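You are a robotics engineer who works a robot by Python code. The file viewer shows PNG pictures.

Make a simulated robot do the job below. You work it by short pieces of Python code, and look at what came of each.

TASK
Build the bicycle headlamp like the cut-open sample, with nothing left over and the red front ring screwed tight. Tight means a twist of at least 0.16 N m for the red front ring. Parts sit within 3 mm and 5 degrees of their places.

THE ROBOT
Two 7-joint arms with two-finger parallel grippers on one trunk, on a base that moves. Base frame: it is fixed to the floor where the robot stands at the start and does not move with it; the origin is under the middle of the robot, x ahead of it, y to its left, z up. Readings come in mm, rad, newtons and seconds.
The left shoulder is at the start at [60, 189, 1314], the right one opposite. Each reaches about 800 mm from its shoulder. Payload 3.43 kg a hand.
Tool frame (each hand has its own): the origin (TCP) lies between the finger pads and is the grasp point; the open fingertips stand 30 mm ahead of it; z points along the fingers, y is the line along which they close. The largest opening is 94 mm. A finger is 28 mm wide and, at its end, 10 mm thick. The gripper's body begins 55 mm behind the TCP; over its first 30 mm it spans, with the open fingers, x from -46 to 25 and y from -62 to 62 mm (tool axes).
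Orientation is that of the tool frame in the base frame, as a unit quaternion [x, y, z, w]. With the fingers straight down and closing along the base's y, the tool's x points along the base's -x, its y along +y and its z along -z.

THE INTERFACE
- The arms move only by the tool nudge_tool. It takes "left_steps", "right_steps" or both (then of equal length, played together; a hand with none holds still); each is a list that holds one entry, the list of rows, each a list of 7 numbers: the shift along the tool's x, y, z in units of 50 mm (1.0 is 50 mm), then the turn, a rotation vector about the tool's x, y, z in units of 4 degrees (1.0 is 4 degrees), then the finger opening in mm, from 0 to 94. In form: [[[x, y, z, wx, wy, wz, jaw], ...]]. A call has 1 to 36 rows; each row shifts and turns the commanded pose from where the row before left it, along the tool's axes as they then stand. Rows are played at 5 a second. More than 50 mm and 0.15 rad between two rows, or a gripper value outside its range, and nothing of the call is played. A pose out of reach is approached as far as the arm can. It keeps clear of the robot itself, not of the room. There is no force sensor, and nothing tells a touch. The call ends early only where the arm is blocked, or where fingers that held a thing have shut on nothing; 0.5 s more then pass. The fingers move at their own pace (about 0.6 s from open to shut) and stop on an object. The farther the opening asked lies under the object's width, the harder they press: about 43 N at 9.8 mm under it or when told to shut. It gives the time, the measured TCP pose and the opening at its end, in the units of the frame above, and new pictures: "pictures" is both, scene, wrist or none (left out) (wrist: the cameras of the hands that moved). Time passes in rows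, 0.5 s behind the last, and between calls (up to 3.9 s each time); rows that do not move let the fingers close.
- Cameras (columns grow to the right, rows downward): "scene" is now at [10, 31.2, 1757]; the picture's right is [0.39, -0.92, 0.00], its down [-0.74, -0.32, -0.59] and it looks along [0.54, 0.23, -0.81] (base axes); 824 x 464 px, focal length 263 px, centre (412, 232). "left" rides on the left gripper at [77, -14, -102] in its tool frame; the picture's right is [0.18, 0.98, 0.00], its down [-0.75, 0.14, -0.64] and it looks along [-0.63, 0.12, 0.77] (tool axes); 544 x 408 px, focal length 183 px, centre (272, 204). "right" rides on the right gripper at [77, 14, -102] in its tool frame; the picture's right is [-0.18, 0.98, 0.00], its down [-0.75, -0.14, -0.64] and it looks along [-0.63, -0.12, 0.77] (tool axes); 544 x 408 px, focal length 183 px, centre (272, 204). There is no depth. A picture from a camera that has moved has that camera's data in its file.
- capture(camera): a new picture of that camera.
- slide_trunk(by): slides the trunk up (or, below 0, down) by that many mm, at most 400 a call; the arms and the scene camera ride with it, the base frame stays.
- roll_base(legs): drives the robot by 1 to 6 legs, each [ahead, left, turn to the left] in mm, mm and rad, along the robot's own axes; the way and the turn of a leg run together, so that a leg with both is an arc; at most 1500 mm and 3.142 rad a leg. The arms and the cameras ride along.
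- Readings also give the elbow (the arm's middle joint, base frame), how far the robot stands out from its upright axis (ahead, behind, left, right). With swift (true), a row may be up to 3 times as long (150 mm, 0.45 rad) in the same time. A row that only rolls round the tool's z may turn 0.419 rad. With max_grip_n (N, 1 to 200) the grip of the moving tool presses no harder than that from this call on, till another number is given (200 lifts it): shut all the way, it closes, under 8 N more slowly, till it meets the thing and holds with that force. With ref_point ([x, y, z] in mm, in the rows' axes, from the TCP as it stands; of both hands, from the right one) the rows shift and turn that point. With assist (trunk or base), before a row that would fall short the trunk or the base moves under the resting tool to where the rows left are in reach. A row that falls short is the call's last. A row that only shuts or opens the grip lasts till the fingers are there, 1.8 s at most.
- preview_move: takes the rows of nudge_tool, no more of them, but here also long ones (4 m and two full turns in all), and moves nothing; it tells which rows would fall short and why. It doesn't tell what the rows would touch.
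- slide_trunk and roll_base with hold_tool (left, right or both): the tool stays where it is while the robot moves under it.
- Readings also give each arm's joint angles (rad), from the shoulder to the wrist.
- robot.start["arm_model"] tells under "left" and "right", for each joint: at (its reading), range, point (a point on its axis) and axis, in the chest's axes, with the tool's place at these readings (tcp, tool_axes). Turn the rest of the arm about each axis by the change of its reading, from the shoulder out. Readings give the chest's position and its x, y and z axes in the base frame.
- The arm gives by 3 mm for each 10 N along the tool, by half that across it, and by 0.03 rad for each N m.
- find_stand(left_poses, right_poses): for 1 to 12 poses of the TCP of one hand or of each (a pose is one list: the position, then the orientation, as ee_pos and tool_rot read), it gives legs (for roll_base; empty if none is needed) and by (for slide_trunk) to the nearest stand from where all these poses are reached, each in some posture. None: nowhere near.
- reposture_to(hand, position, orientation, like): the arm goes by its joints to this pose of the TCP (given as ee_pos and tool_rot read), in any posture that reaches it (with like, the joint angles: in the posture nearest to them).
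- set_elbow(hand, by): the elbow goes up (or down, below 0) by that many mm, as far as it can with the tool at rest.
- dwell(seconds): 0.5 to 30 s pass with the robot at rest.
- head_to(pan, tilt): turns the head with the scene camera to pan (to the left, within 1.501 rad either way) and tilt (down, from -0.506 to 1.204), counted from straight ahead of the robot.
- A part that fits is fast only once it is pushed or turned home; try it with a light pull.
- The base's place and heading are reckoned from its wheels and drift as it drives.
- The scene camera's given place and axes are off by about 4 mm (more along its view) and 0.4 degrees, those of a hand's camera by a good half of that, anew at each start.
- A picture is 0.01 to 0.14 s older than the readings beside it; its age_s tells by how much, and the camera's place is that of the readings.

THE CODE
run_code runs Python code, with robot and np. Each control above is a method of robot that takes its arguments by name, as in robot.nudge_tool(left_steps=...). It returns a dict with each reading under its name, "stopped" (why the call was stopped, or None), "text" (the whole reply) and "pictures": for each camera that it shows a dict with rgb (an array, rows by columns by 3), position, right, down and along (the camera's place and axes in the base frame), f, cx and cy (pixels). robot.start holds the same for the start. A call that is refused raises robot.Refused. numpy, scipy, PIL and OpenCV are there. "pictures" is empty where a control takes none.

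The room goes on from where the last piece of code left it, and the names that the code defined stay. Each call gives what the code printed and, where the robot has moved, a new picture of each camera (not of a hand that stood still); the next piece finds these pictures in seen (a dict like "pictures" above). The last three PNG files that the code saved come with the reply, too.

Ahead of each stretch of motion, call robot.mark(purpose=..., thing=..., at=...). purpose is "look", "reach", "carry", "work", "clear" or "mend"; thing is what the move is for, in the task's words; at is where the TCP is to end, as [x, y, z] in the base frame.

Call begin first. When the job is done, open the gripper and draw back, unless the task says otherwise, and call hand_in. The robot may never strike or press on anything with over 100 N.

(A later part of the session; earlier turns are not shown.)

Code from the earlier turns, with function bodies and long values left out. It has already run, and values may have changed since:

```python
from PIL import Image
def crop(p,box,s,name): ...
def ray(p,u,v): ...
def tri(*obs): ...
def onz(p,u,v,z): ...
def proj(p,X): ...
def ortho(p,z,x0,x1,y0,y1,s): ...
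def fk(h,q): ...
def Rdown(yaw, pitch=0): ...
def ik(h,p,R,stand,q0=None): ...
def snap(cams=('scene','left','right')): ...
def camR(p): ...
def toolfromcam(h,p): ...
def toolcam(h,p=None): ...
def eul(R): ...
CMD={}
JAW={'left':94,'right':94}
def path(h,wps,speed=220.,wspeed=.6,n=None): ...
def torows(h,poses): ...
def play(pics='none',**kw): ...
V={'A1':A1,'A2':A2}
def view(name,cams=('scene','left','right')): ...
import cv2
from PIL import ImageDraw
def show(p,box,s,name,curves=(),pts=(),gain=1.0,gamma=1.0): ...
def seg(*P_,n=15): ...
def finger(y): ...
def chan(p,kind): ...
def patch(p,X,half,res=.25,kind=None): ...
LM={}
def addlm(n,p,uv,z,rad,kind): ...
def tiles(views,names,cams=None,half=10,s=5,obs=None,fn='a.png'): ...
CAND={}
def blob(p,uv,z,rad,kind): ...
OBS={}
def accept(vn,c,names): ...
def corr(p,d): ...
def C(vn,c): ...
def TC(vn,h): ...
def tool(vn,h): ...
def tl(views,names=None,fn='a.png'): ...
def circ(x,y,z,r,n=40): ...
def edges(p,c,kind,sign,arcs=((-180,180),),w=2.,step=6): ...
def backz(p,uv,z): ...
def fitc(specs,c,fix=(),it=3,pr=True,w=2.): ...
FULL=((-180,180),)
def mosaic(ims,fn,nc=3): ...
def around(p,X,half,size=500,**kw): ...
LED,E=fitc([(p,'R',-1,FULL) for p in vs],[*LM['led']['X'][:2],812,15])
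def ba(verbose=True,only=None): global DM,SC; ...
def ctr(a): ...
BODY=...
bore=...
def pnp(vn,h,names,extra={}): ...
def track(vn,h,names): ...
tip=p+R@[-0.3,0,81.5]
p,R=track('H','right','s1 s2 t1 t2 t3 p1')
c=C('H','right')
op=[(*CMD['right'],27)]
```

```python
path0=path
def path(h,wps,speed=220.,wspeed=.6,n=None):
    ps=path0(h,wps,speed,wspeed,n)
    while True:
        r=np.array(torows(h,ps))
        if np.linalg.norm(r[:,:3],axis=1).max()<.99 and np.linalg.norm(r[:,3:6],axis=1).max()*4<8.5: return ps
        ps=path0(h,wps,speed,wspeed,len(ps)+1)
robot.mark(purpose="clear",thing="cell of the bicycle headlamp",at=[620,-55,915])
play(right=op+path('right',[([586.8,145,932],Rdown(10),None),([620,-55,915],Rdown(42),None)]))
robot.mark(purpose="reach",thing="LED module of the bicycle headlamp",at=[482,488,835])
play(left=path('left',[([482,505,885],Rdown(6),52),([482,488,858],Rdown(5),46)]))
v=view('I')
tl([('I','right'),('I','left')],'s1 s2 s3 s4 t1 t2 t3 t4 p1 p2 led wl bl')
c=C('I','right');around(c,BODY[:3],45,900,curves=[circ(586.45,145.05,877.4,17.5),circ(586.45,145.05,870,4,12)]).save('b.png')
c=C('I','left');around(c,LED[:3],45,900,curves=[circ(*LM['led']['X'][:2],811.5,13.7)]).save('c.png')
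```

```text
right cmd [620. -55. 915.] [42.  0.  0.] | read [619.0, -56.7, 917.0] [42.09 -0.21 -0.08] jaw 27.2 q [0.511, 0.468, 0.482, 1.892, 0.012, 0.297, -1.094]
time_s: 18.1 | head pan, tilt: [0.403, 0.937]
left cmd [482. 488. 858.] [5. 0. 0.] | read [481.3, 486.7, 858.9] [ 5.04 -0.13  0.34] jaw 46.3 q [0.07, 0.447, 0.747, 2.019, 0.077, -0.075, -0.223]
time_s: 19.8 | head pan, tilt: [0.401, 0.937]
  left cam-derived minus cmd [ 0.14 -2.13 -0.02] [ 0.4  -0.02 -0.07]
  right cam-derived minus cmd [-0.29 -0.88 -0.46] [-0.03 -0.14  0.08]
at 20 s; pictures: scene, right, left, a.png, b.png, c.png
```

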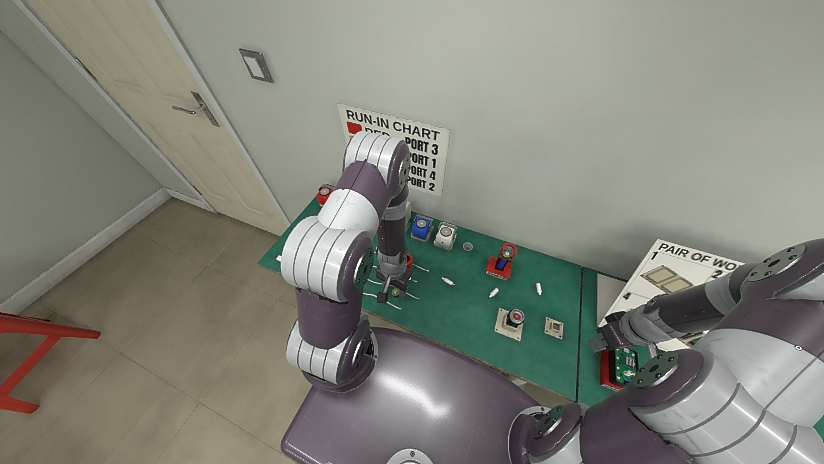

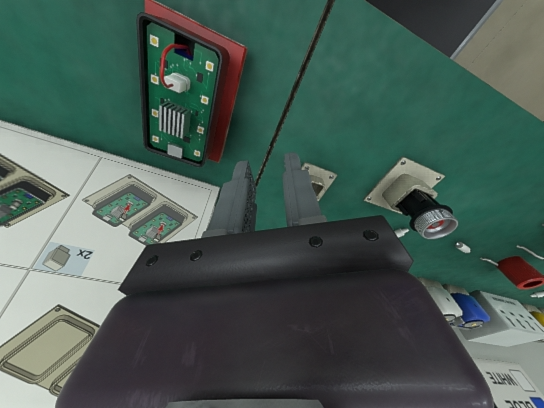

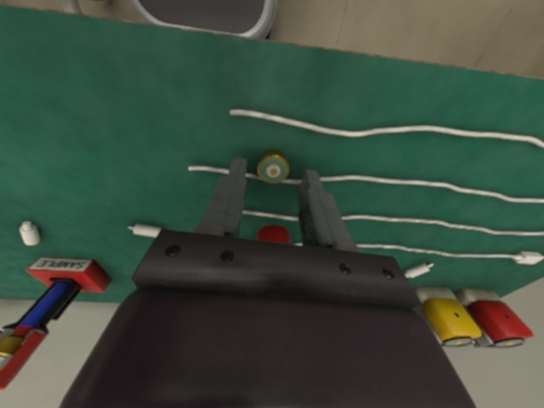

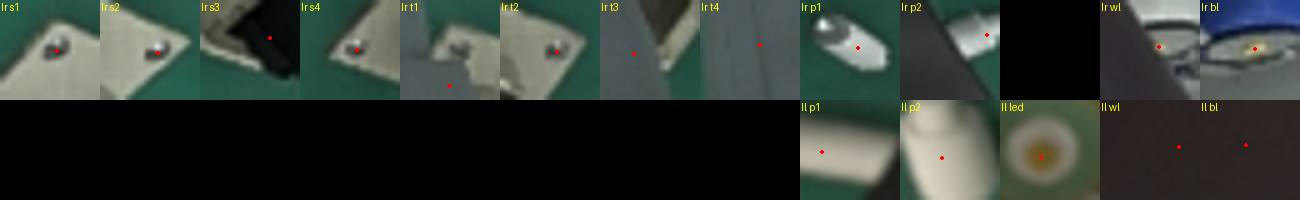

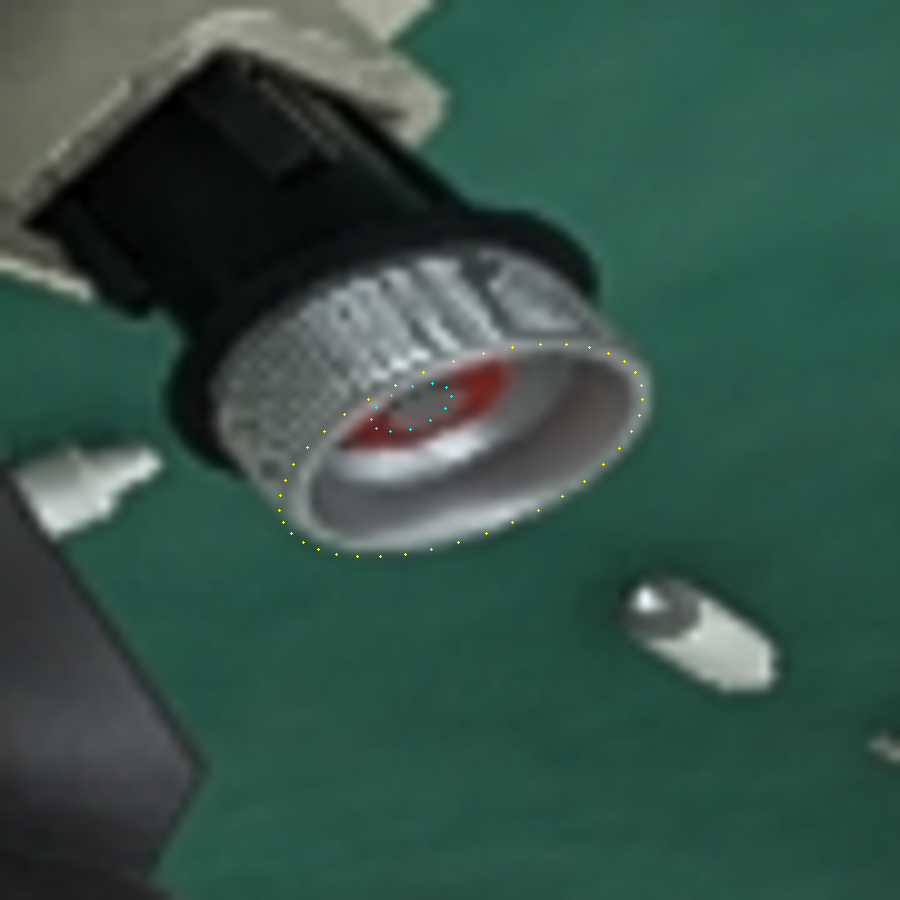

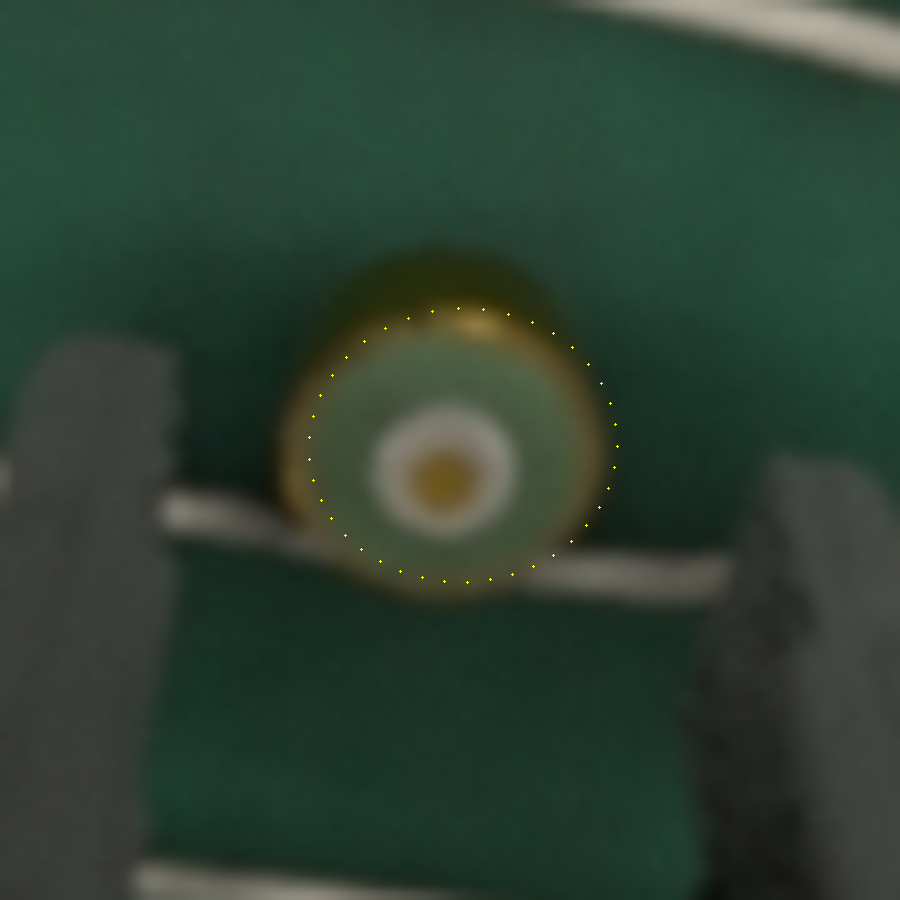

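```python
accept('I','left','led p2');accept('F','right','s1 s2 s3 t1 t2 t3 p1 wl bl');accept('H','right','s1 s2 t1 t2 t3 p1')
c=C('I','right')
for n,(a,b) in dict(s1=(57,47),s2=(57,50),s4=(56,48),t2=(57,49),bl=(55,48)).items():
    u,v_=proj(c,LM[n]['X']).astype(int)-10;OBS['I','right',n]=np.array([u+a/5,v_+b/5])
ba(only=('I',));print(LM['led']['X'],ctr('s'));p,R=tool('I','left');print(p,eul(R))
vs=[C('A1','right'),C('A2','right'),C('A2','left'),C('I','left')]
LED,E=fitc([(q,'RG',-1,((-125,125),)) for q in vs],[*LM['led']['X'][:2],812,14.2],w=1.2)
LED2,E=fitc([(q,'R',-1,((-125,125),)) for q in vs],[*LM['led']['X'][:2],812,14.2],w=1.2)
boss,E2=fitc([(q,'white',-1,FULL) for q in vs],[*LM['led']['X'][:2],814,6.2],w=1.2)
bot,E3=fitc([(q,'yellow',-1,((-50,50),)) for q in vs],[*LM['led']['X'][:2],798,13.8],fix='xyr',w=1.5)
mosaic([around(q,LED[:3],h,400,curves=[circ(*LED2),circ(*bot),circ(*boss,20)],gain=1.4) for q,h in zip(vs,(14,20,24,26))],'c.png',4)
```

```text
('I', 'left') [ 1.34 -0.2   0.04  0.41  1.16  1.19] {'led': 0.0, 'p2': 0.2}
('I', 'right') [-0.72  0.7  -0.09 -1.95 -0.15  1.02] {'s1': 0.1, 's2': 0.1, 's4': 0.2, 't2': 0.2, 'bl': 0.1}
mount [[-1.46 -3.97  1.39  1.1   0.54  0.28]
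 [ 1.7   1.1   2.42  0.68  4.73 -0.84]
 [ 0.75  1.54  7.85 -2.94  1.16 -4.84]]
[481.93 487.68 816.51] [586.06 145.33 801.01]
[481.57 487.26 857.79] [ 4.92 -0.02  0.48]
[482.38 487.64 811.71  15.15] rms px 0.51 153
[481.65 487.71 812.65  14.08] rms px 0.35 146
[481.72 487.7  815.34   6.19] rms px 0.23 240
[481.93 487.68 799.6   13.8 ] rms px 0.46 68
at 20 s; pictures: c.png
```

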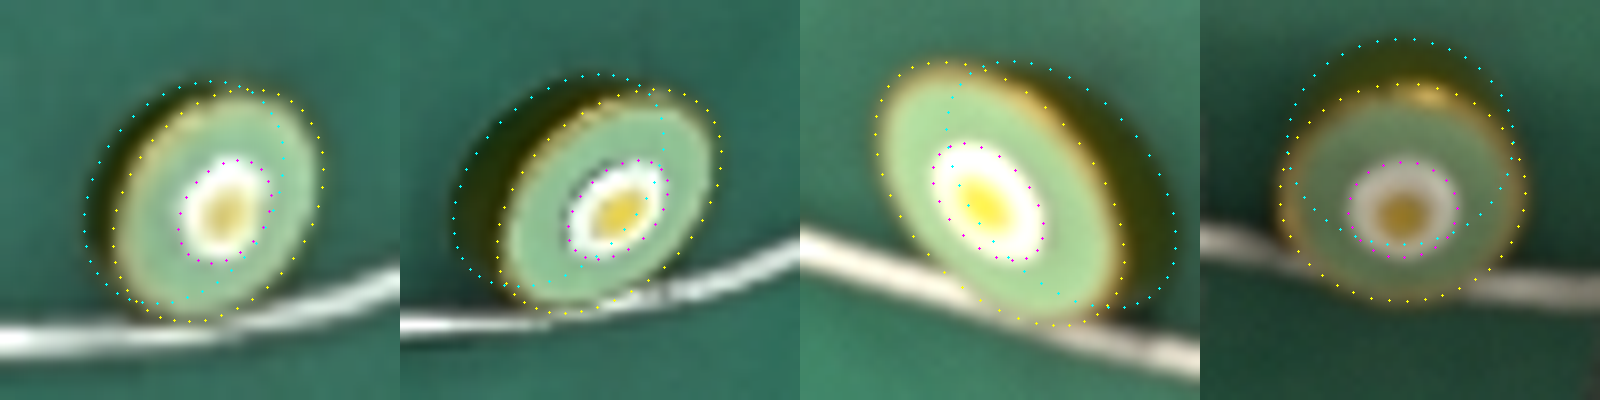

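```python
ps=path('left',[([482.2,488.2,836.2],None,40)],speed=60)
play(left=ps+[(ps[-1][0],ps[-1][1],0)],max_grip_n=25)
v=view('J',('left',));p,R=track('J','left','led p2')
c=C('J','left');around(c,LED[:3],45,900,curves=[circ(*LED2)],gain=1.5).save('c.png')
t=TC('J','left');print(proj(t,[0,0,19.7]),CAND['J','left','led'])
```

```text
left cmd [482.2 488.2 836.2] [5. 0. 0.] | read [482.0, 485.9, 836.3] [4.93 0.1  0.23] jaw 26.4 q [0.073, 0.511, 0.787, 1.946, 0.003, -0.105, -0.152]
time_s: 21.7 | head pan, tilt: [0.403, 0.937]
  left cam-derived minus cmd [ 1.45 -1.13  1.03] [ 0.14  0.02 -0.03]
J left tool [481.75 487.21 836.19] [4.94 0.03 0.15] minus cmd [-0.45 -0.99 -0.01] d [ 0.65 -2.   -0.35  0.43 -0.1   0.48] {'led': 0.0, 'p2': 0.4}
[273.5  186.01] [273.91 186.36]
at 22 s; pictures: scene, left, c.png
```

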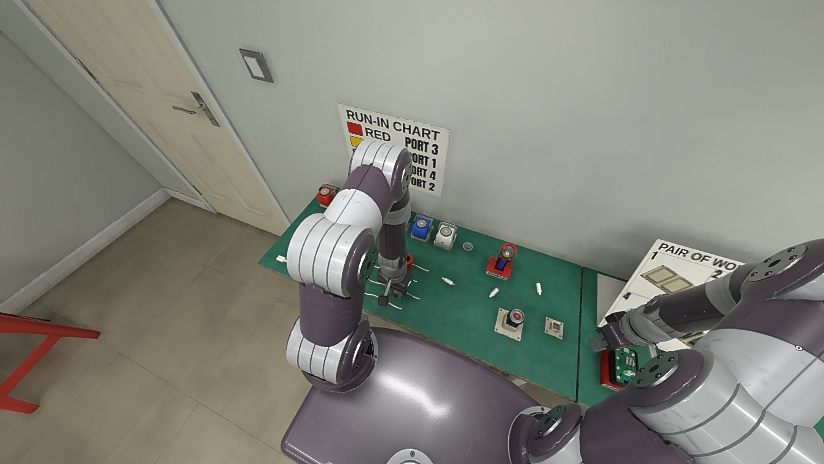

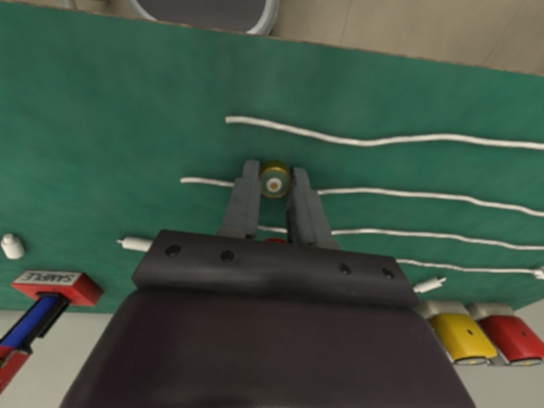

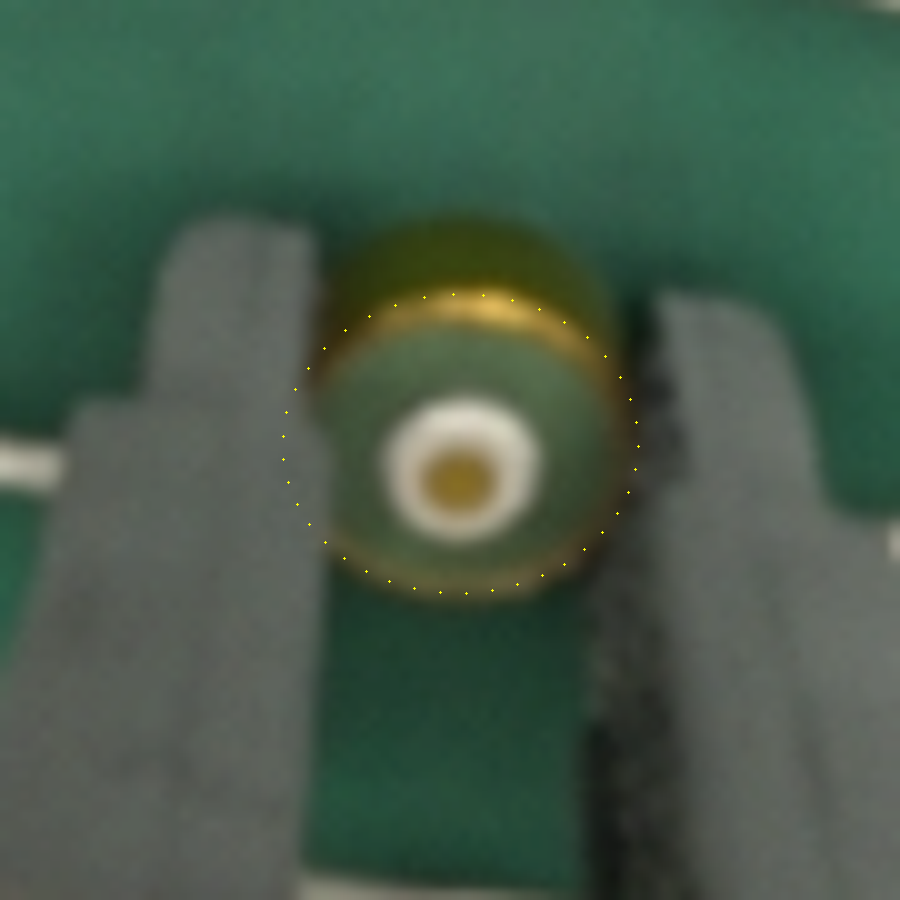

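```python
robot.mark(purpose="carry",thing="LED module of the bicycle headlamp",at=[586,145,910])
play(left=path('left',[([483,486,868],None,None),([530,335,935],Rdown(-12),None),([582,160,938],Rdown(-29),None),([586.3,146,921],Rdown(-30),None)]))
v=view('K')
tl([('K','left')],'s1 s2 s3 s4 t1 t2 t3 t4 p1 p2 p3 wl bl')
B0=ctr('s')[:2];RIM=np.r_[B0,878,17.5]
c=C('K','right');around(c,RIM[:3]+[0,0,5],45,900,curves=[circ(*RIM)]).save('b.png')
c=C('K','left');around(c,RIM[:3],45,900,curves=[circ(*RIM)],gain=1.4).save('c.png')
```

```text
left cmd [586.3 146.  921. ] [-30.   0.   0.] | read [585.7, 142.7, 920.5] [-30.02   0.03   0.11] jaw 25.9 q [-0.859, 0.726, 0.358, 1.452, -0.002, 0.604, 0.173]
time_s: 25.0 | head pan, tilt: [0.403, 0.937]
  left cam-derived minus cmd [-0.58 -2.16 -0.99] [-0.01 -0.08 -0.03]
  right cam-derived minus cmd [-0.56 -1.78  0.91] [ 0.05 -0.23  0.13]
at 25 s; pictures: scene, left, a.png, b.png, c.png
```

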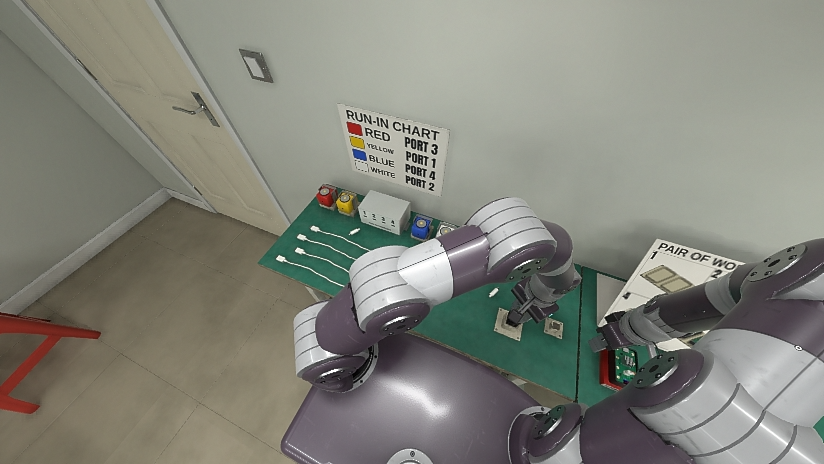

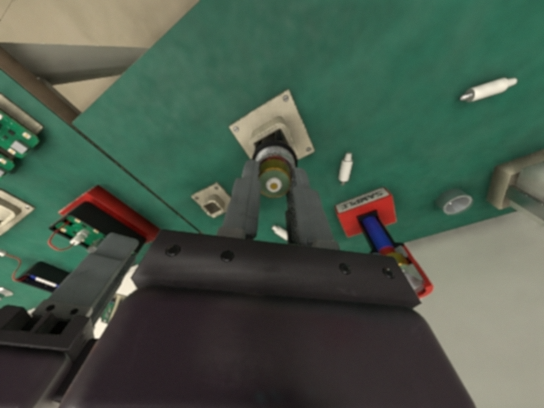

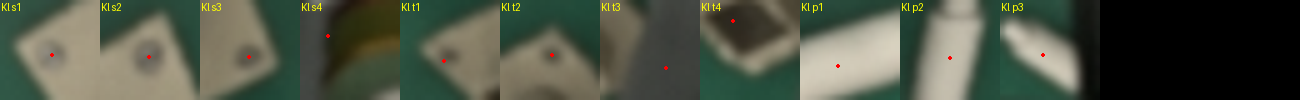

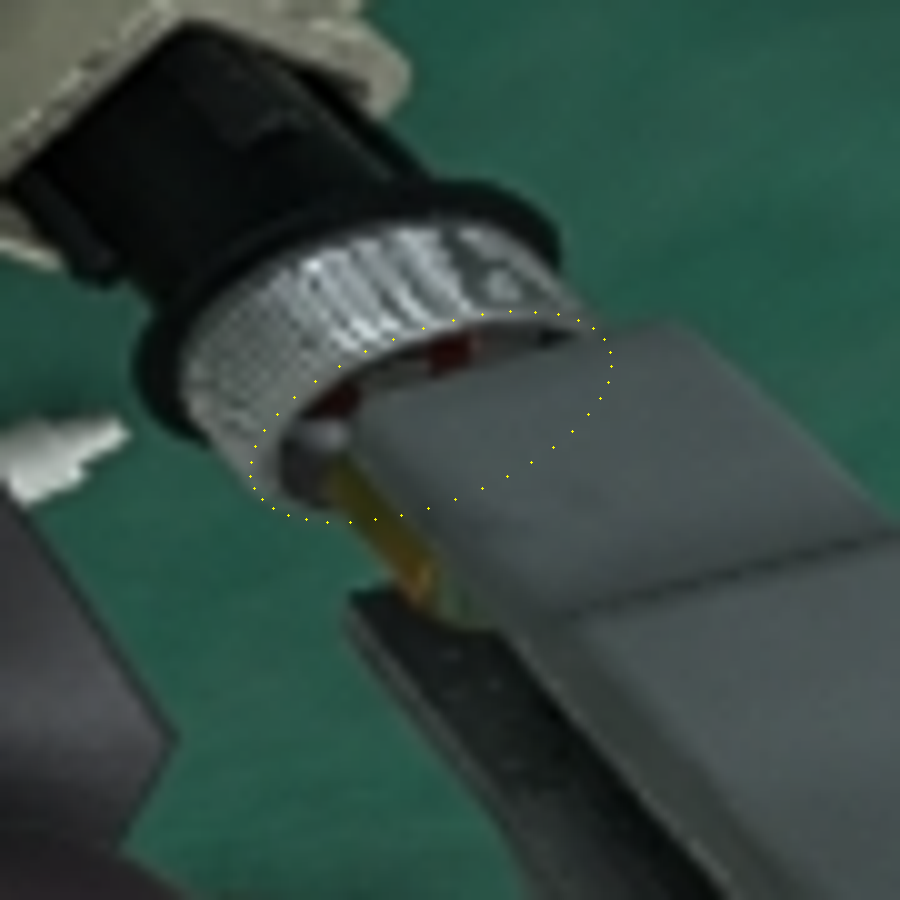

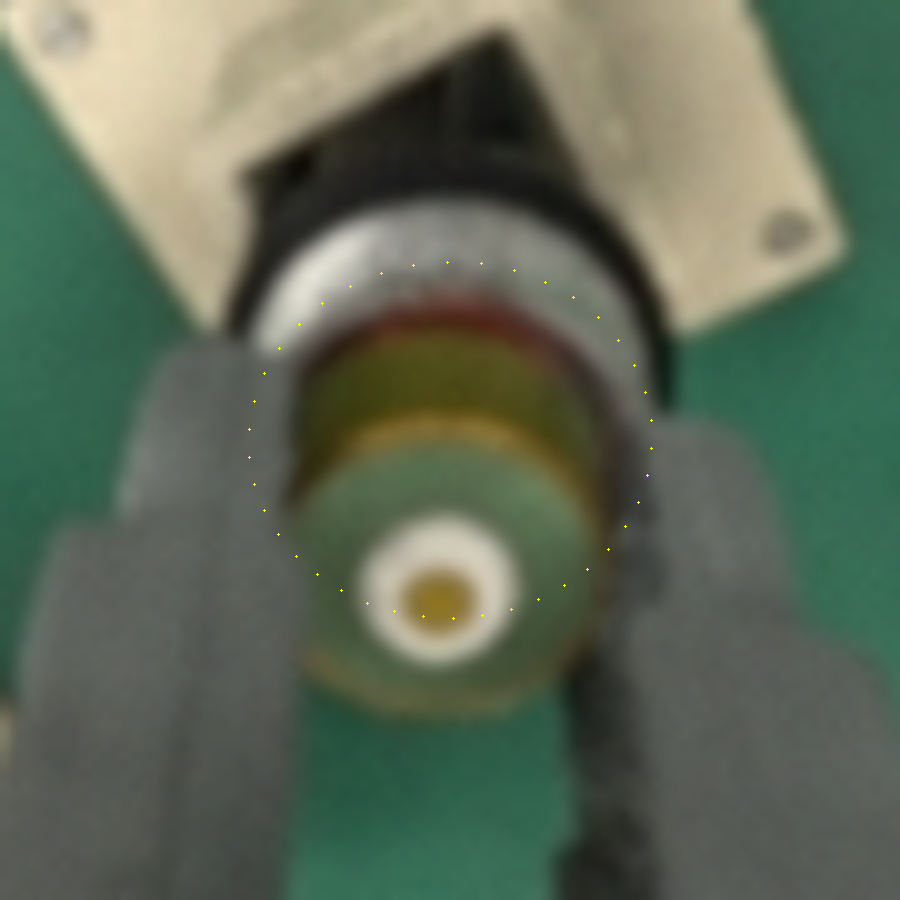

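```python
def RC(vn):
    """parked right camera: pose of view I, shifted by image registration on the jig plate"""
    q=dict(C('I','right'));q['rgb']=V[vn]['right']['rgb']
    a=chan(V['I']['right'],'Y')[150:205,355:450];b=chan(q,'Y')[150:205,355:450]
    _,M=cv2.findTransformECC(a,b,np.eye(2,3,dtype=np.float32),cv2.MOTION_TRANSLATION,(3,100,1e-5),None,3)
    q['cx']=q['cx']+M[0,2];q['cy']=q['cy']+M[1,2];print('right cam shift',M[:,2]);return q
p,R=pnp('K','left','s1 s2 s3 t2 p1 p2')
c=C('K','left');uv=blob(c,(273.9,186.4),p[2]-19.7,7,'yellow');print(uv);dot=onz(c,*uv,p[2]-19.7);print('dot',dot,'body',B0)
rc=RC('K')
fing=lambda p,R,j:[finger(j/2)@R.T+p,finger(-j/2)@R.T+p]
around(rc,RIM[:3]+[0,0,8],40,1100,curves=[circ(*RIM),circ(*dot[:2],p[2]-23.5,14),circ(*dot[:2],p[2]-37.2,14)]+fing(p,R,25.9),gain=1.3).save('b.png')
around(c,RIM[:3],40,900,curves=[circ(*RIM),circ(*B0,864.5,17.5),circ(*B0,864,21)],gain=1.4).save('c.png')
```

```text
K left tool [584.74 144.51 920.24] [-29.93  -0.01   0.08] minus cmd [-1.56 -1.49 -0.76] d [ 0.08 -0.6  -0.9   1.08  1.82 -0.63] {'s1': 0.2, 's2': 0.0, 's3': 0.1, 't2': 0.2, 'p1': 0.8, 'p2': 0.6}
[273.93 186.39]
dot [585.21 144.74 900.54] body [586.06 145.33]
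right cam shift [-0.29  0.18]
at 25 s; pictures: b.png, c.png
```

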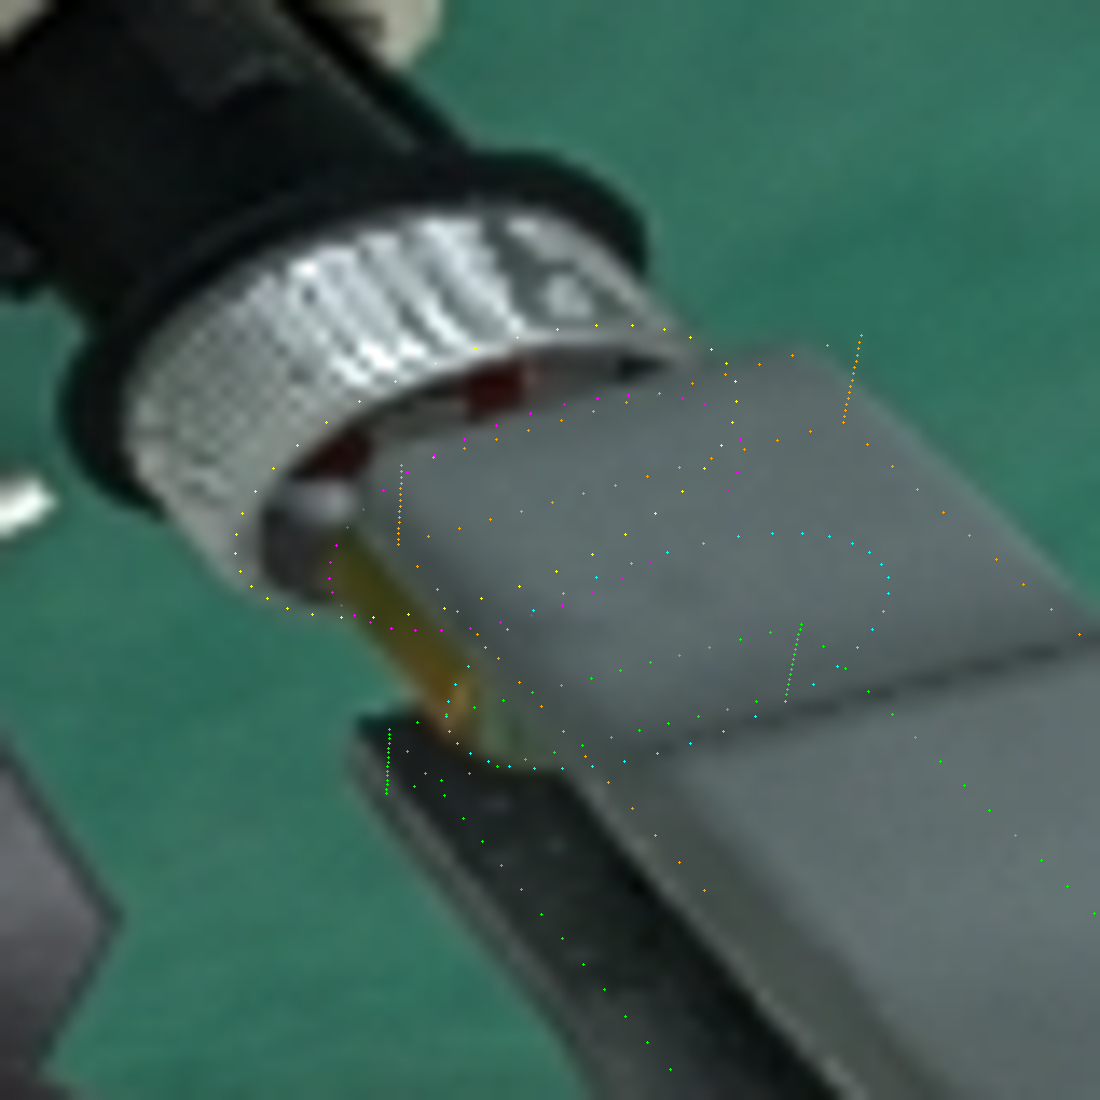

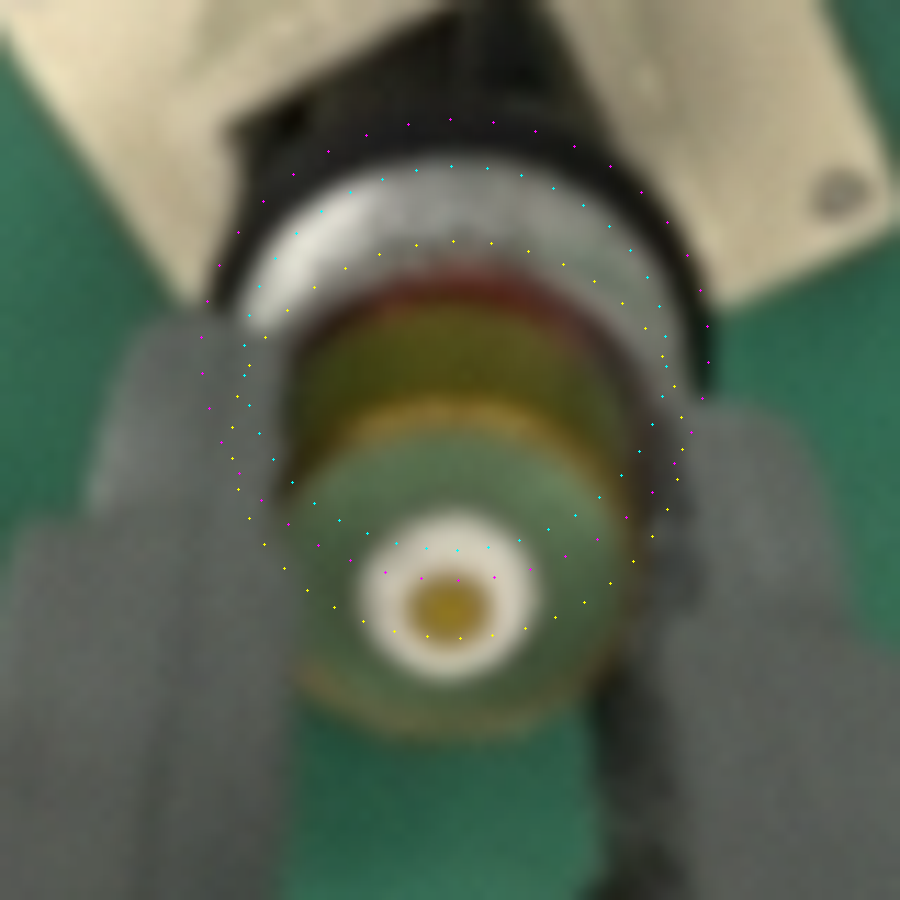

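```python
play(left=path('left',[([586.9,146.6,917.5],None,None),([586.9,146.6,910.5],None,None)],speed=25))
v=view('L',('left','right'));p,R=track('L','left','s1 s2 s3 t2 p1 p2')
c=C('L','left');uv=blob(c,(273.9,186.4),p[2]-19.7,7,'yellow');print(uv);dot=onz(c,*uv,p[2]-19.7);print('dot',dot,'body',B0)
rc=RC('L')
around(rc,RIM[:3]+[0,0,8],40,900,curves=[circ(*RIM),circ(*dot[:2],p[2]-23.5,14)],gain=1.3).save('b.png')
around(c,RIM[:3],40,900,curves=[circ(*RIM)],gain=1.4).save('c.png')
```

```text
left cmd [586.9 146.6 910.5] [-30.   0.   0.] | read [586.6, 143.8, 911.1] [-30.02   0.     0.  ] jaw 25.9 q [-0.853, 0.749, 0.363, 1.44, -0.002, 0.59, 0.169]
time_s: 26.0 | head pan, tilt: [0.403, 0.937]
  left cam-derived minus cmd [ 0.22 -2.54  0.56] [ 0.1  -0.    0.07]
  right cam-derived minus cmd [-0.55 -1.88  0.92] [ 0.05 -0.24  0.13]
L left tool [586.29 145.2  910.64] [-29.89   0.11   0.12] minus cmd [-0.61 -1.4   0.14] d [ 0.67 -1.03 -0.41  1.03  1.07 -0.06] {'s1': 0.1, 's2': 0.2, 's3': 0.2, 't2': 0.3, 'p1': 0.5, 'p2': 0.6}
[273.94 186.42]
dot [586.76 145.45 890.94] body [586.06 145.33]
right cam shift [-0.28  0.18]
at 26 s; pictures: scene, left, b.png, c.png
```

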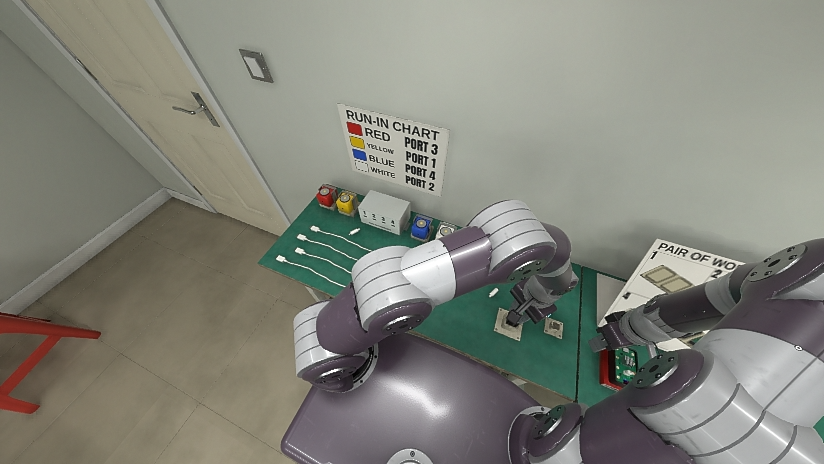

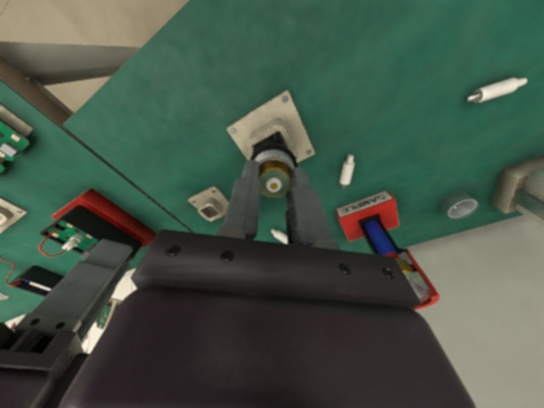

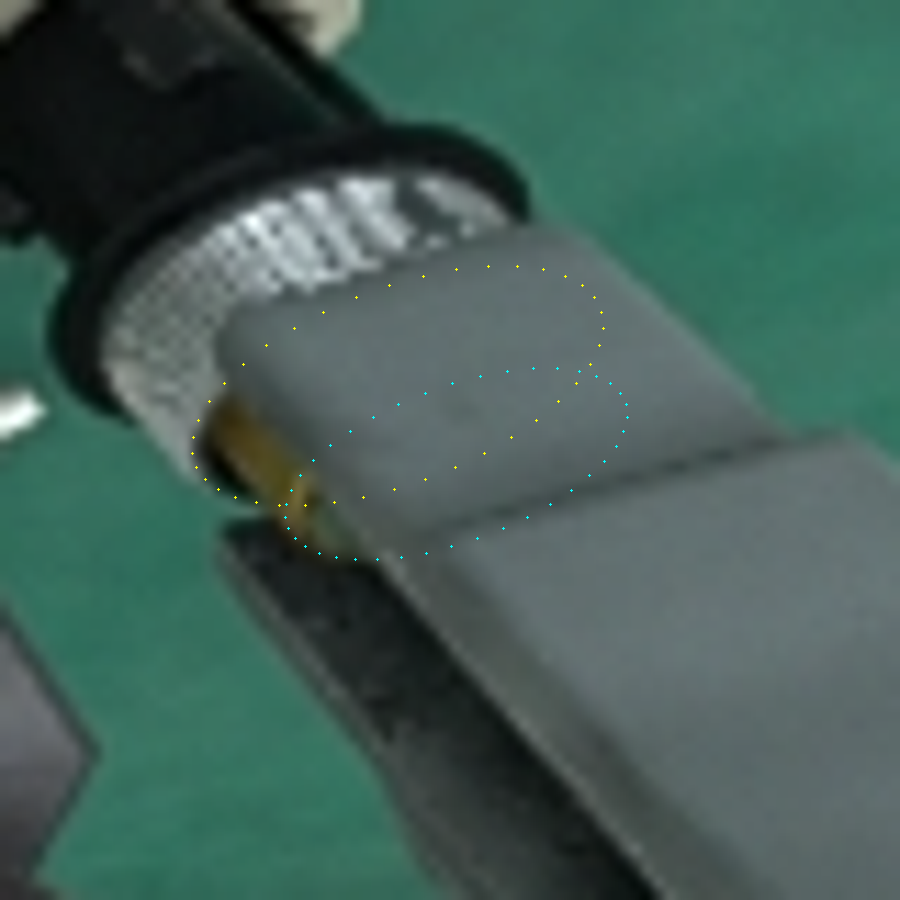

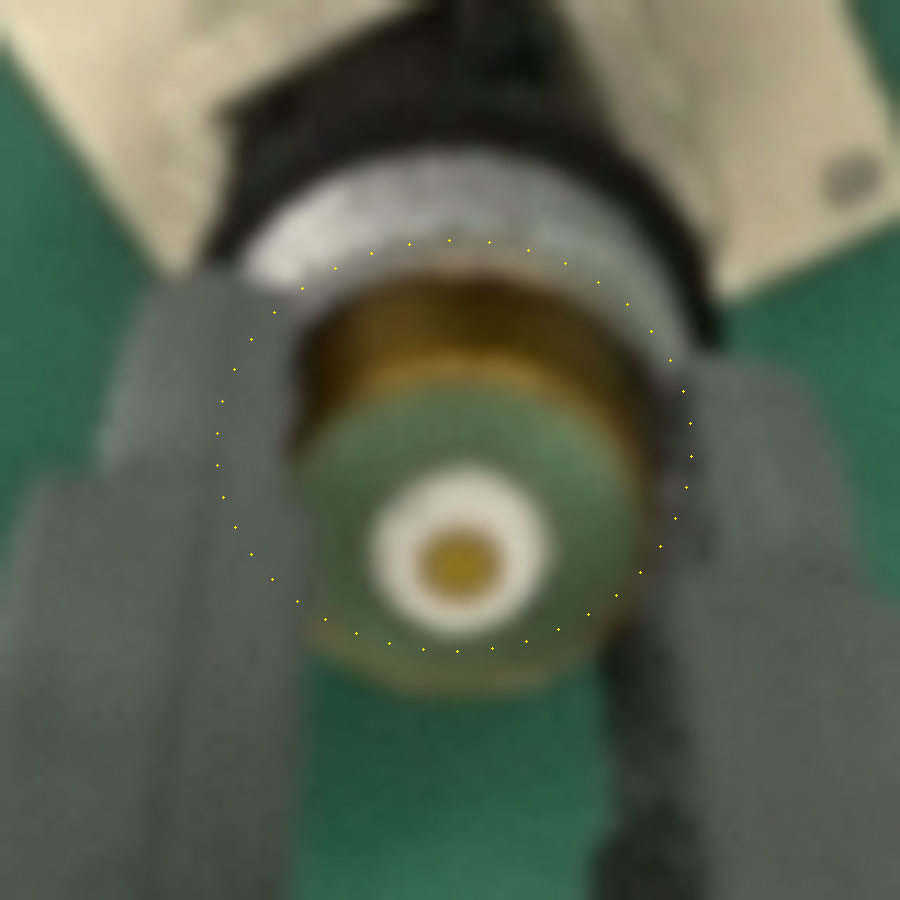

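```python
track('E','right','t1 t2 s4 p2')
vs=[C('A1','right'),C('C','right'),C('K','left'),C('A2','left')]
REFL,E=fitc([(vs[0],'white',-1,FULL),(vs[1],'white',-1,((-90,90),)),(vs[2],'white',-1,((-90,90),)),(vs[3],'white',-1,((-90,90),))],[760.5,368.5,817,17],w=2)
mosaic([around(q,REFL[:3]-[0,0,9],h,400,curves=[circ(*REFL),circ(*REFL[:2],799,REFL[3])],gain=1.4) for q,h in zip(vs,(12,28,28,20))],'c.png',4)
def oim(p,z,x0,x1,y0,y1,s):
    im=Image.fromarray(ortho(p,z,x0,x1,y0,y1,s));d=ImageDraw.Draw(im)
    for x in range(x0,x1,20): d.line([0,(x1-x)*s,6,(x1-x)*s],fill='yellow');d.text((8,(x1-x)*s-5),str(x),fill='yellow')
    for y in range(y0,y1,20): d.line([(y1-y)*s,0,(y1-y)*s,6],fill='yellow');d.text(((y1-y)*s-8,8),str(y),fill='yellow')
    for x,y,_ in circ(*REFL): d.point([(y1-y)*s,(x1-x)*s],fill='red')
    return im
mosaic([oim(C('B','scene'),z,660,900,200,520,2.4) for z in (800,877)]+[oim(C('A1','right'),z,660,900,200,520,2.4) for z in (800,877)],'a.png',2)
for yw in (-30,-10,9): print(yw,ik('left',[761,368,836],Rdown(yw),(215,234,.163,1164.5)),ik('left',[755,368,930],Rdown(yw),(215,234,.163,1164.5)))
```

```text
E right tool [646.5   28.75 881.15] [9.42 0.08 0.18] minus cmd [ 0.   -0.85  0.15] d [ 0.48  0.94  0.12 -0.37 -0.09  0.33] {'t1': 0.0, 't2': 0.1, 's4': 0.2, 'p2': 4.7}
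[759.92 368.62 815.43  18.03] rms px 0.29 144
-30 (array([-0.28,  1.22,  0.16,  1.  ,  0.  ,  0.75, -0.41]), 0.0017554931759078214) (array([-0.28,  0.97,  0.18,  1.14,  0.  ,  0.85, -0.41]), 0.001419289037905597)
-10 (array([-0.28,  1.22,  0.16,  1.  ,  0.  ,  0.75, -0.06]), 0.00182715464151746) (array([-0.28,  0.97,  0.18,  1.14,  0.  ,  0.85, -0.06]), 0.0014963048893809872)
9 (array([-0.28,  1.22,  0.16,  1.  ,  0.  ,  0.75,  0.27]), 0.0019318332235237921) (array([-0.28,  0.97,  0.18,  1.14,  0.  ,  0.85,  0.27]), 0.0016062566044773299)
at 26 s; pictures: c.png, a.png
```

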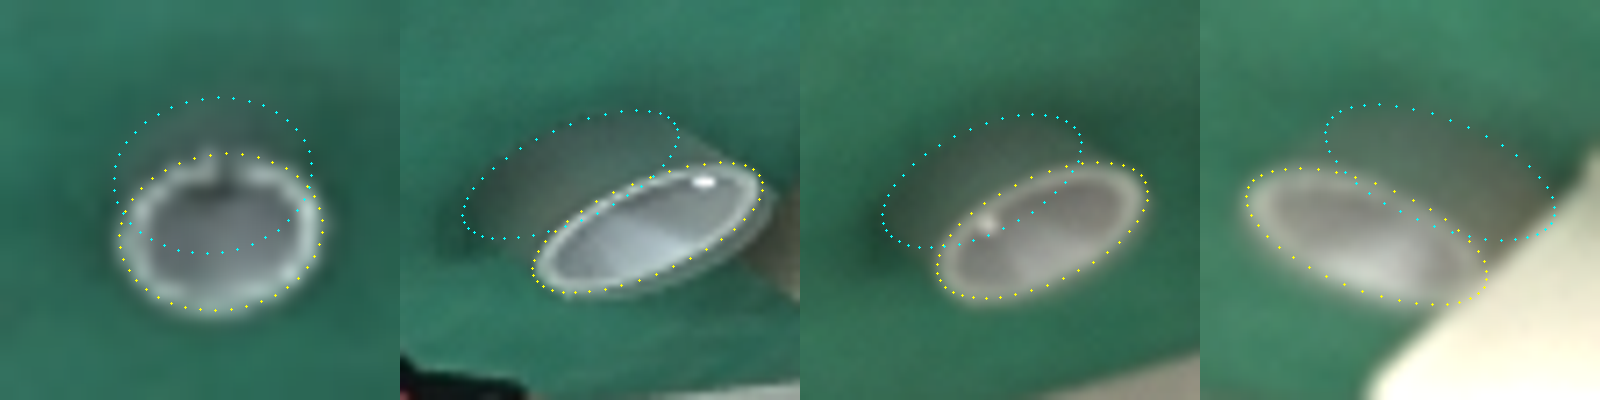

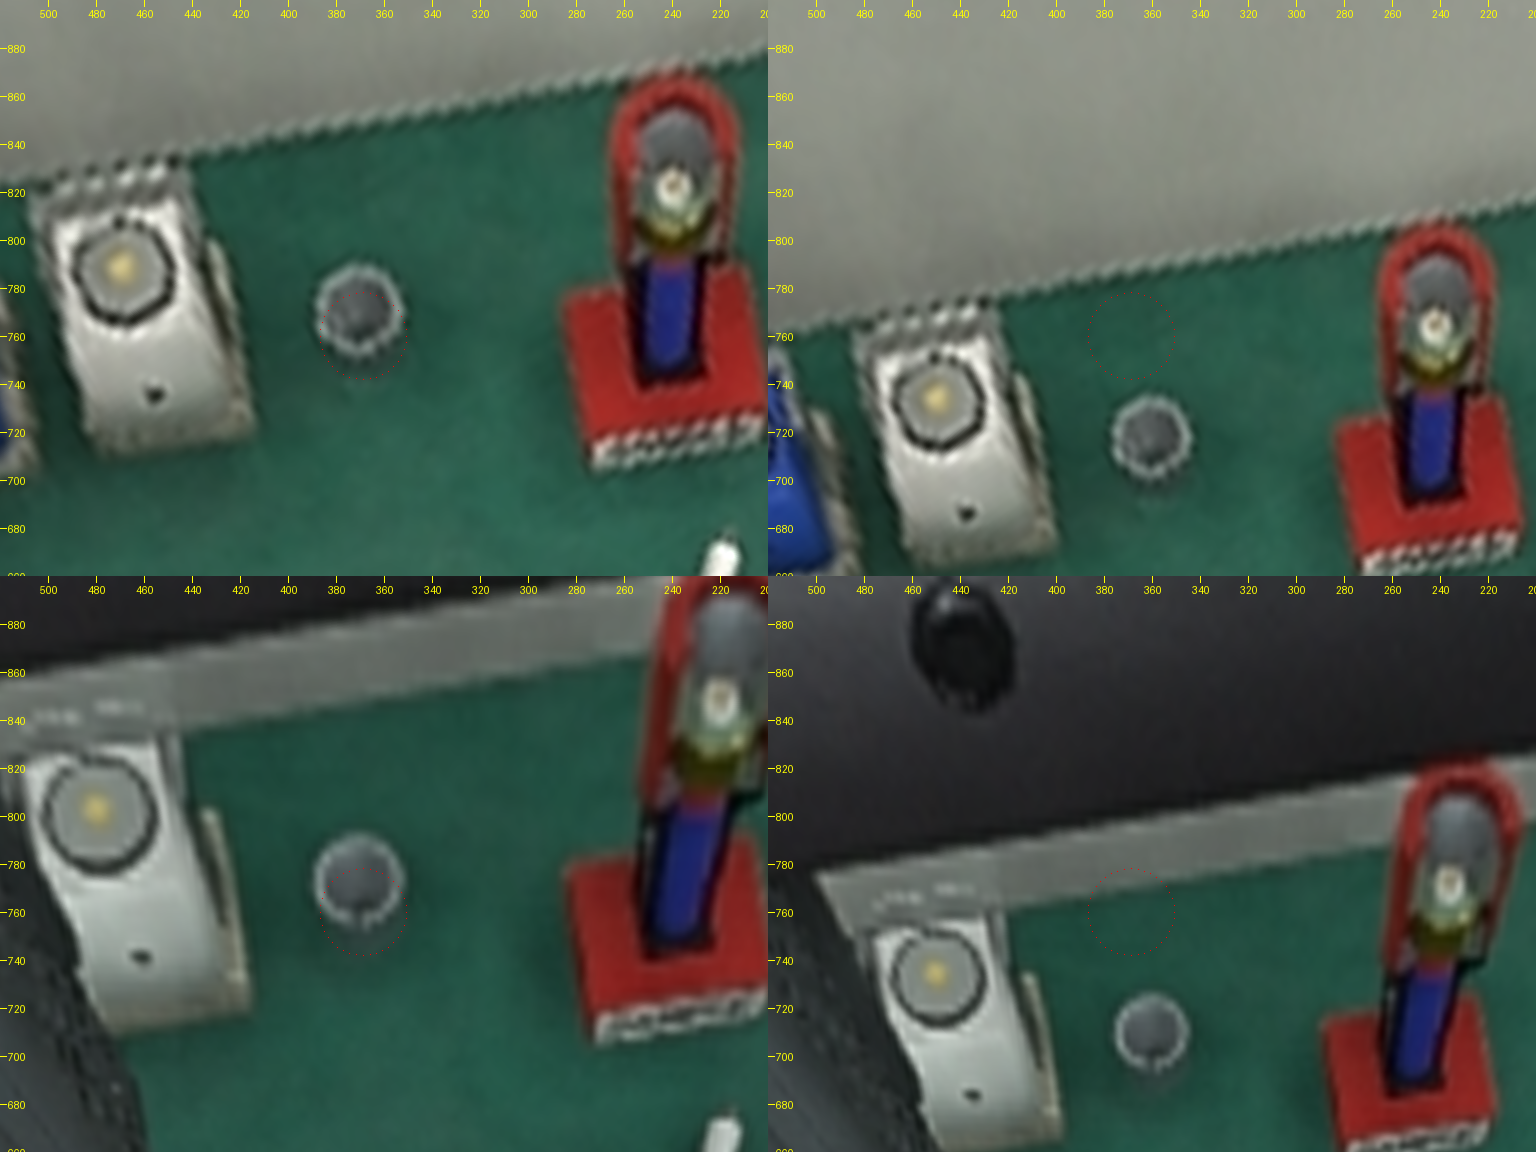

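```python
q=np.array([586.5,146.6,908.8]);Rq=Rdown(-30)
play(left=[(q,Rq,0)])
robot.mark(purpose="clear",thing="LED module of the bicycle headlamp",at=[588,150,938])
JAW['left']=40
play(left=[(q,Rq,40)]+path('left',[([587,147,928],None,44),([592,156,942],Rdown(-28),46)],speed=130))
view('M',('left','right'))
robot.mark(purpose="reach",thing="reflector of the bicycle headlamp",at=[760,368.5,836])
play(left=path('left',[([660,300,945],Rdown(-8),50),([752,366,900],Rdown(5),50),([760,369.5,862],Rdown(6),50)]))
v=view('N')
rc=RC('N');
top,E=fitc([(rc,'R',-1,((100,260),))],[*B0,885,14],fix='xyr')
around(rc,RIM[:3]+[0,0,4],36,900,curves=[circ(*RIM),circ(*top)],gain=1.3).save('b.png')
c=C('N','left');around(c,REFL[:3],45,900,curves=[circ(*REFL)],gain=1.4).save('c.png')
```

```text
left cmd [586.5 146.6 908.8] [-30.   0.   0.] | read [586.3, 143.9, 911.1] [-30.02  -0.08   0.14] jaw 25.9 q [-0.855, 0.747, 0.365, 1.442, -0.003, 0.585, 0.171]
time_s: 26.4 | head pan, tilt: [0.403, 0.937]
left cmd [592. 156. 942.] [-28.   0.   0.] | read [592.0, 154.3, 941.7] [-28.02   0.     0.  ] jaw 45.4 q [-0.831, 0.675, 0.347, 1.477, -0.002, 0.639, 0.18]
time_s: 27.9 | head pan, tilt: [0.403, 0.937]
  left cam-derived minus cmd [-0.06 -1.64  0.37] [ 0.07 -0.   -0.04]
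  right cam-derived minus cmd [-0.48 -1.78  0.8 ] [ 0.06 -0.22  0.13]
left cmd [760.  369.5 862. ] [6. 0. 0.] | read [757.4, 368.8, 862.7] [5.84 0.11 0.01] jaw 51.3 q [-0.279, 1.114, 0.229, 1.028, 0.002, 0.77, 0.218]
time_s: 30.2 | head pan, tilt: [0.403, 0.937]
  left cam-derived minus cmd [ 0.24 -0.89  0.65] [-0.06  0.09 -0.03]
  right cam-derived minus cmd [-0.63 -1.69  0.92] [ 0.05 -0.25  0.13]
right cam shift [-0.33  0.17]
[586.06 145.33 886.94  14.  ] rms px 0.42 21
at 30 s; pictures: scene, left, b.png, c.png
```

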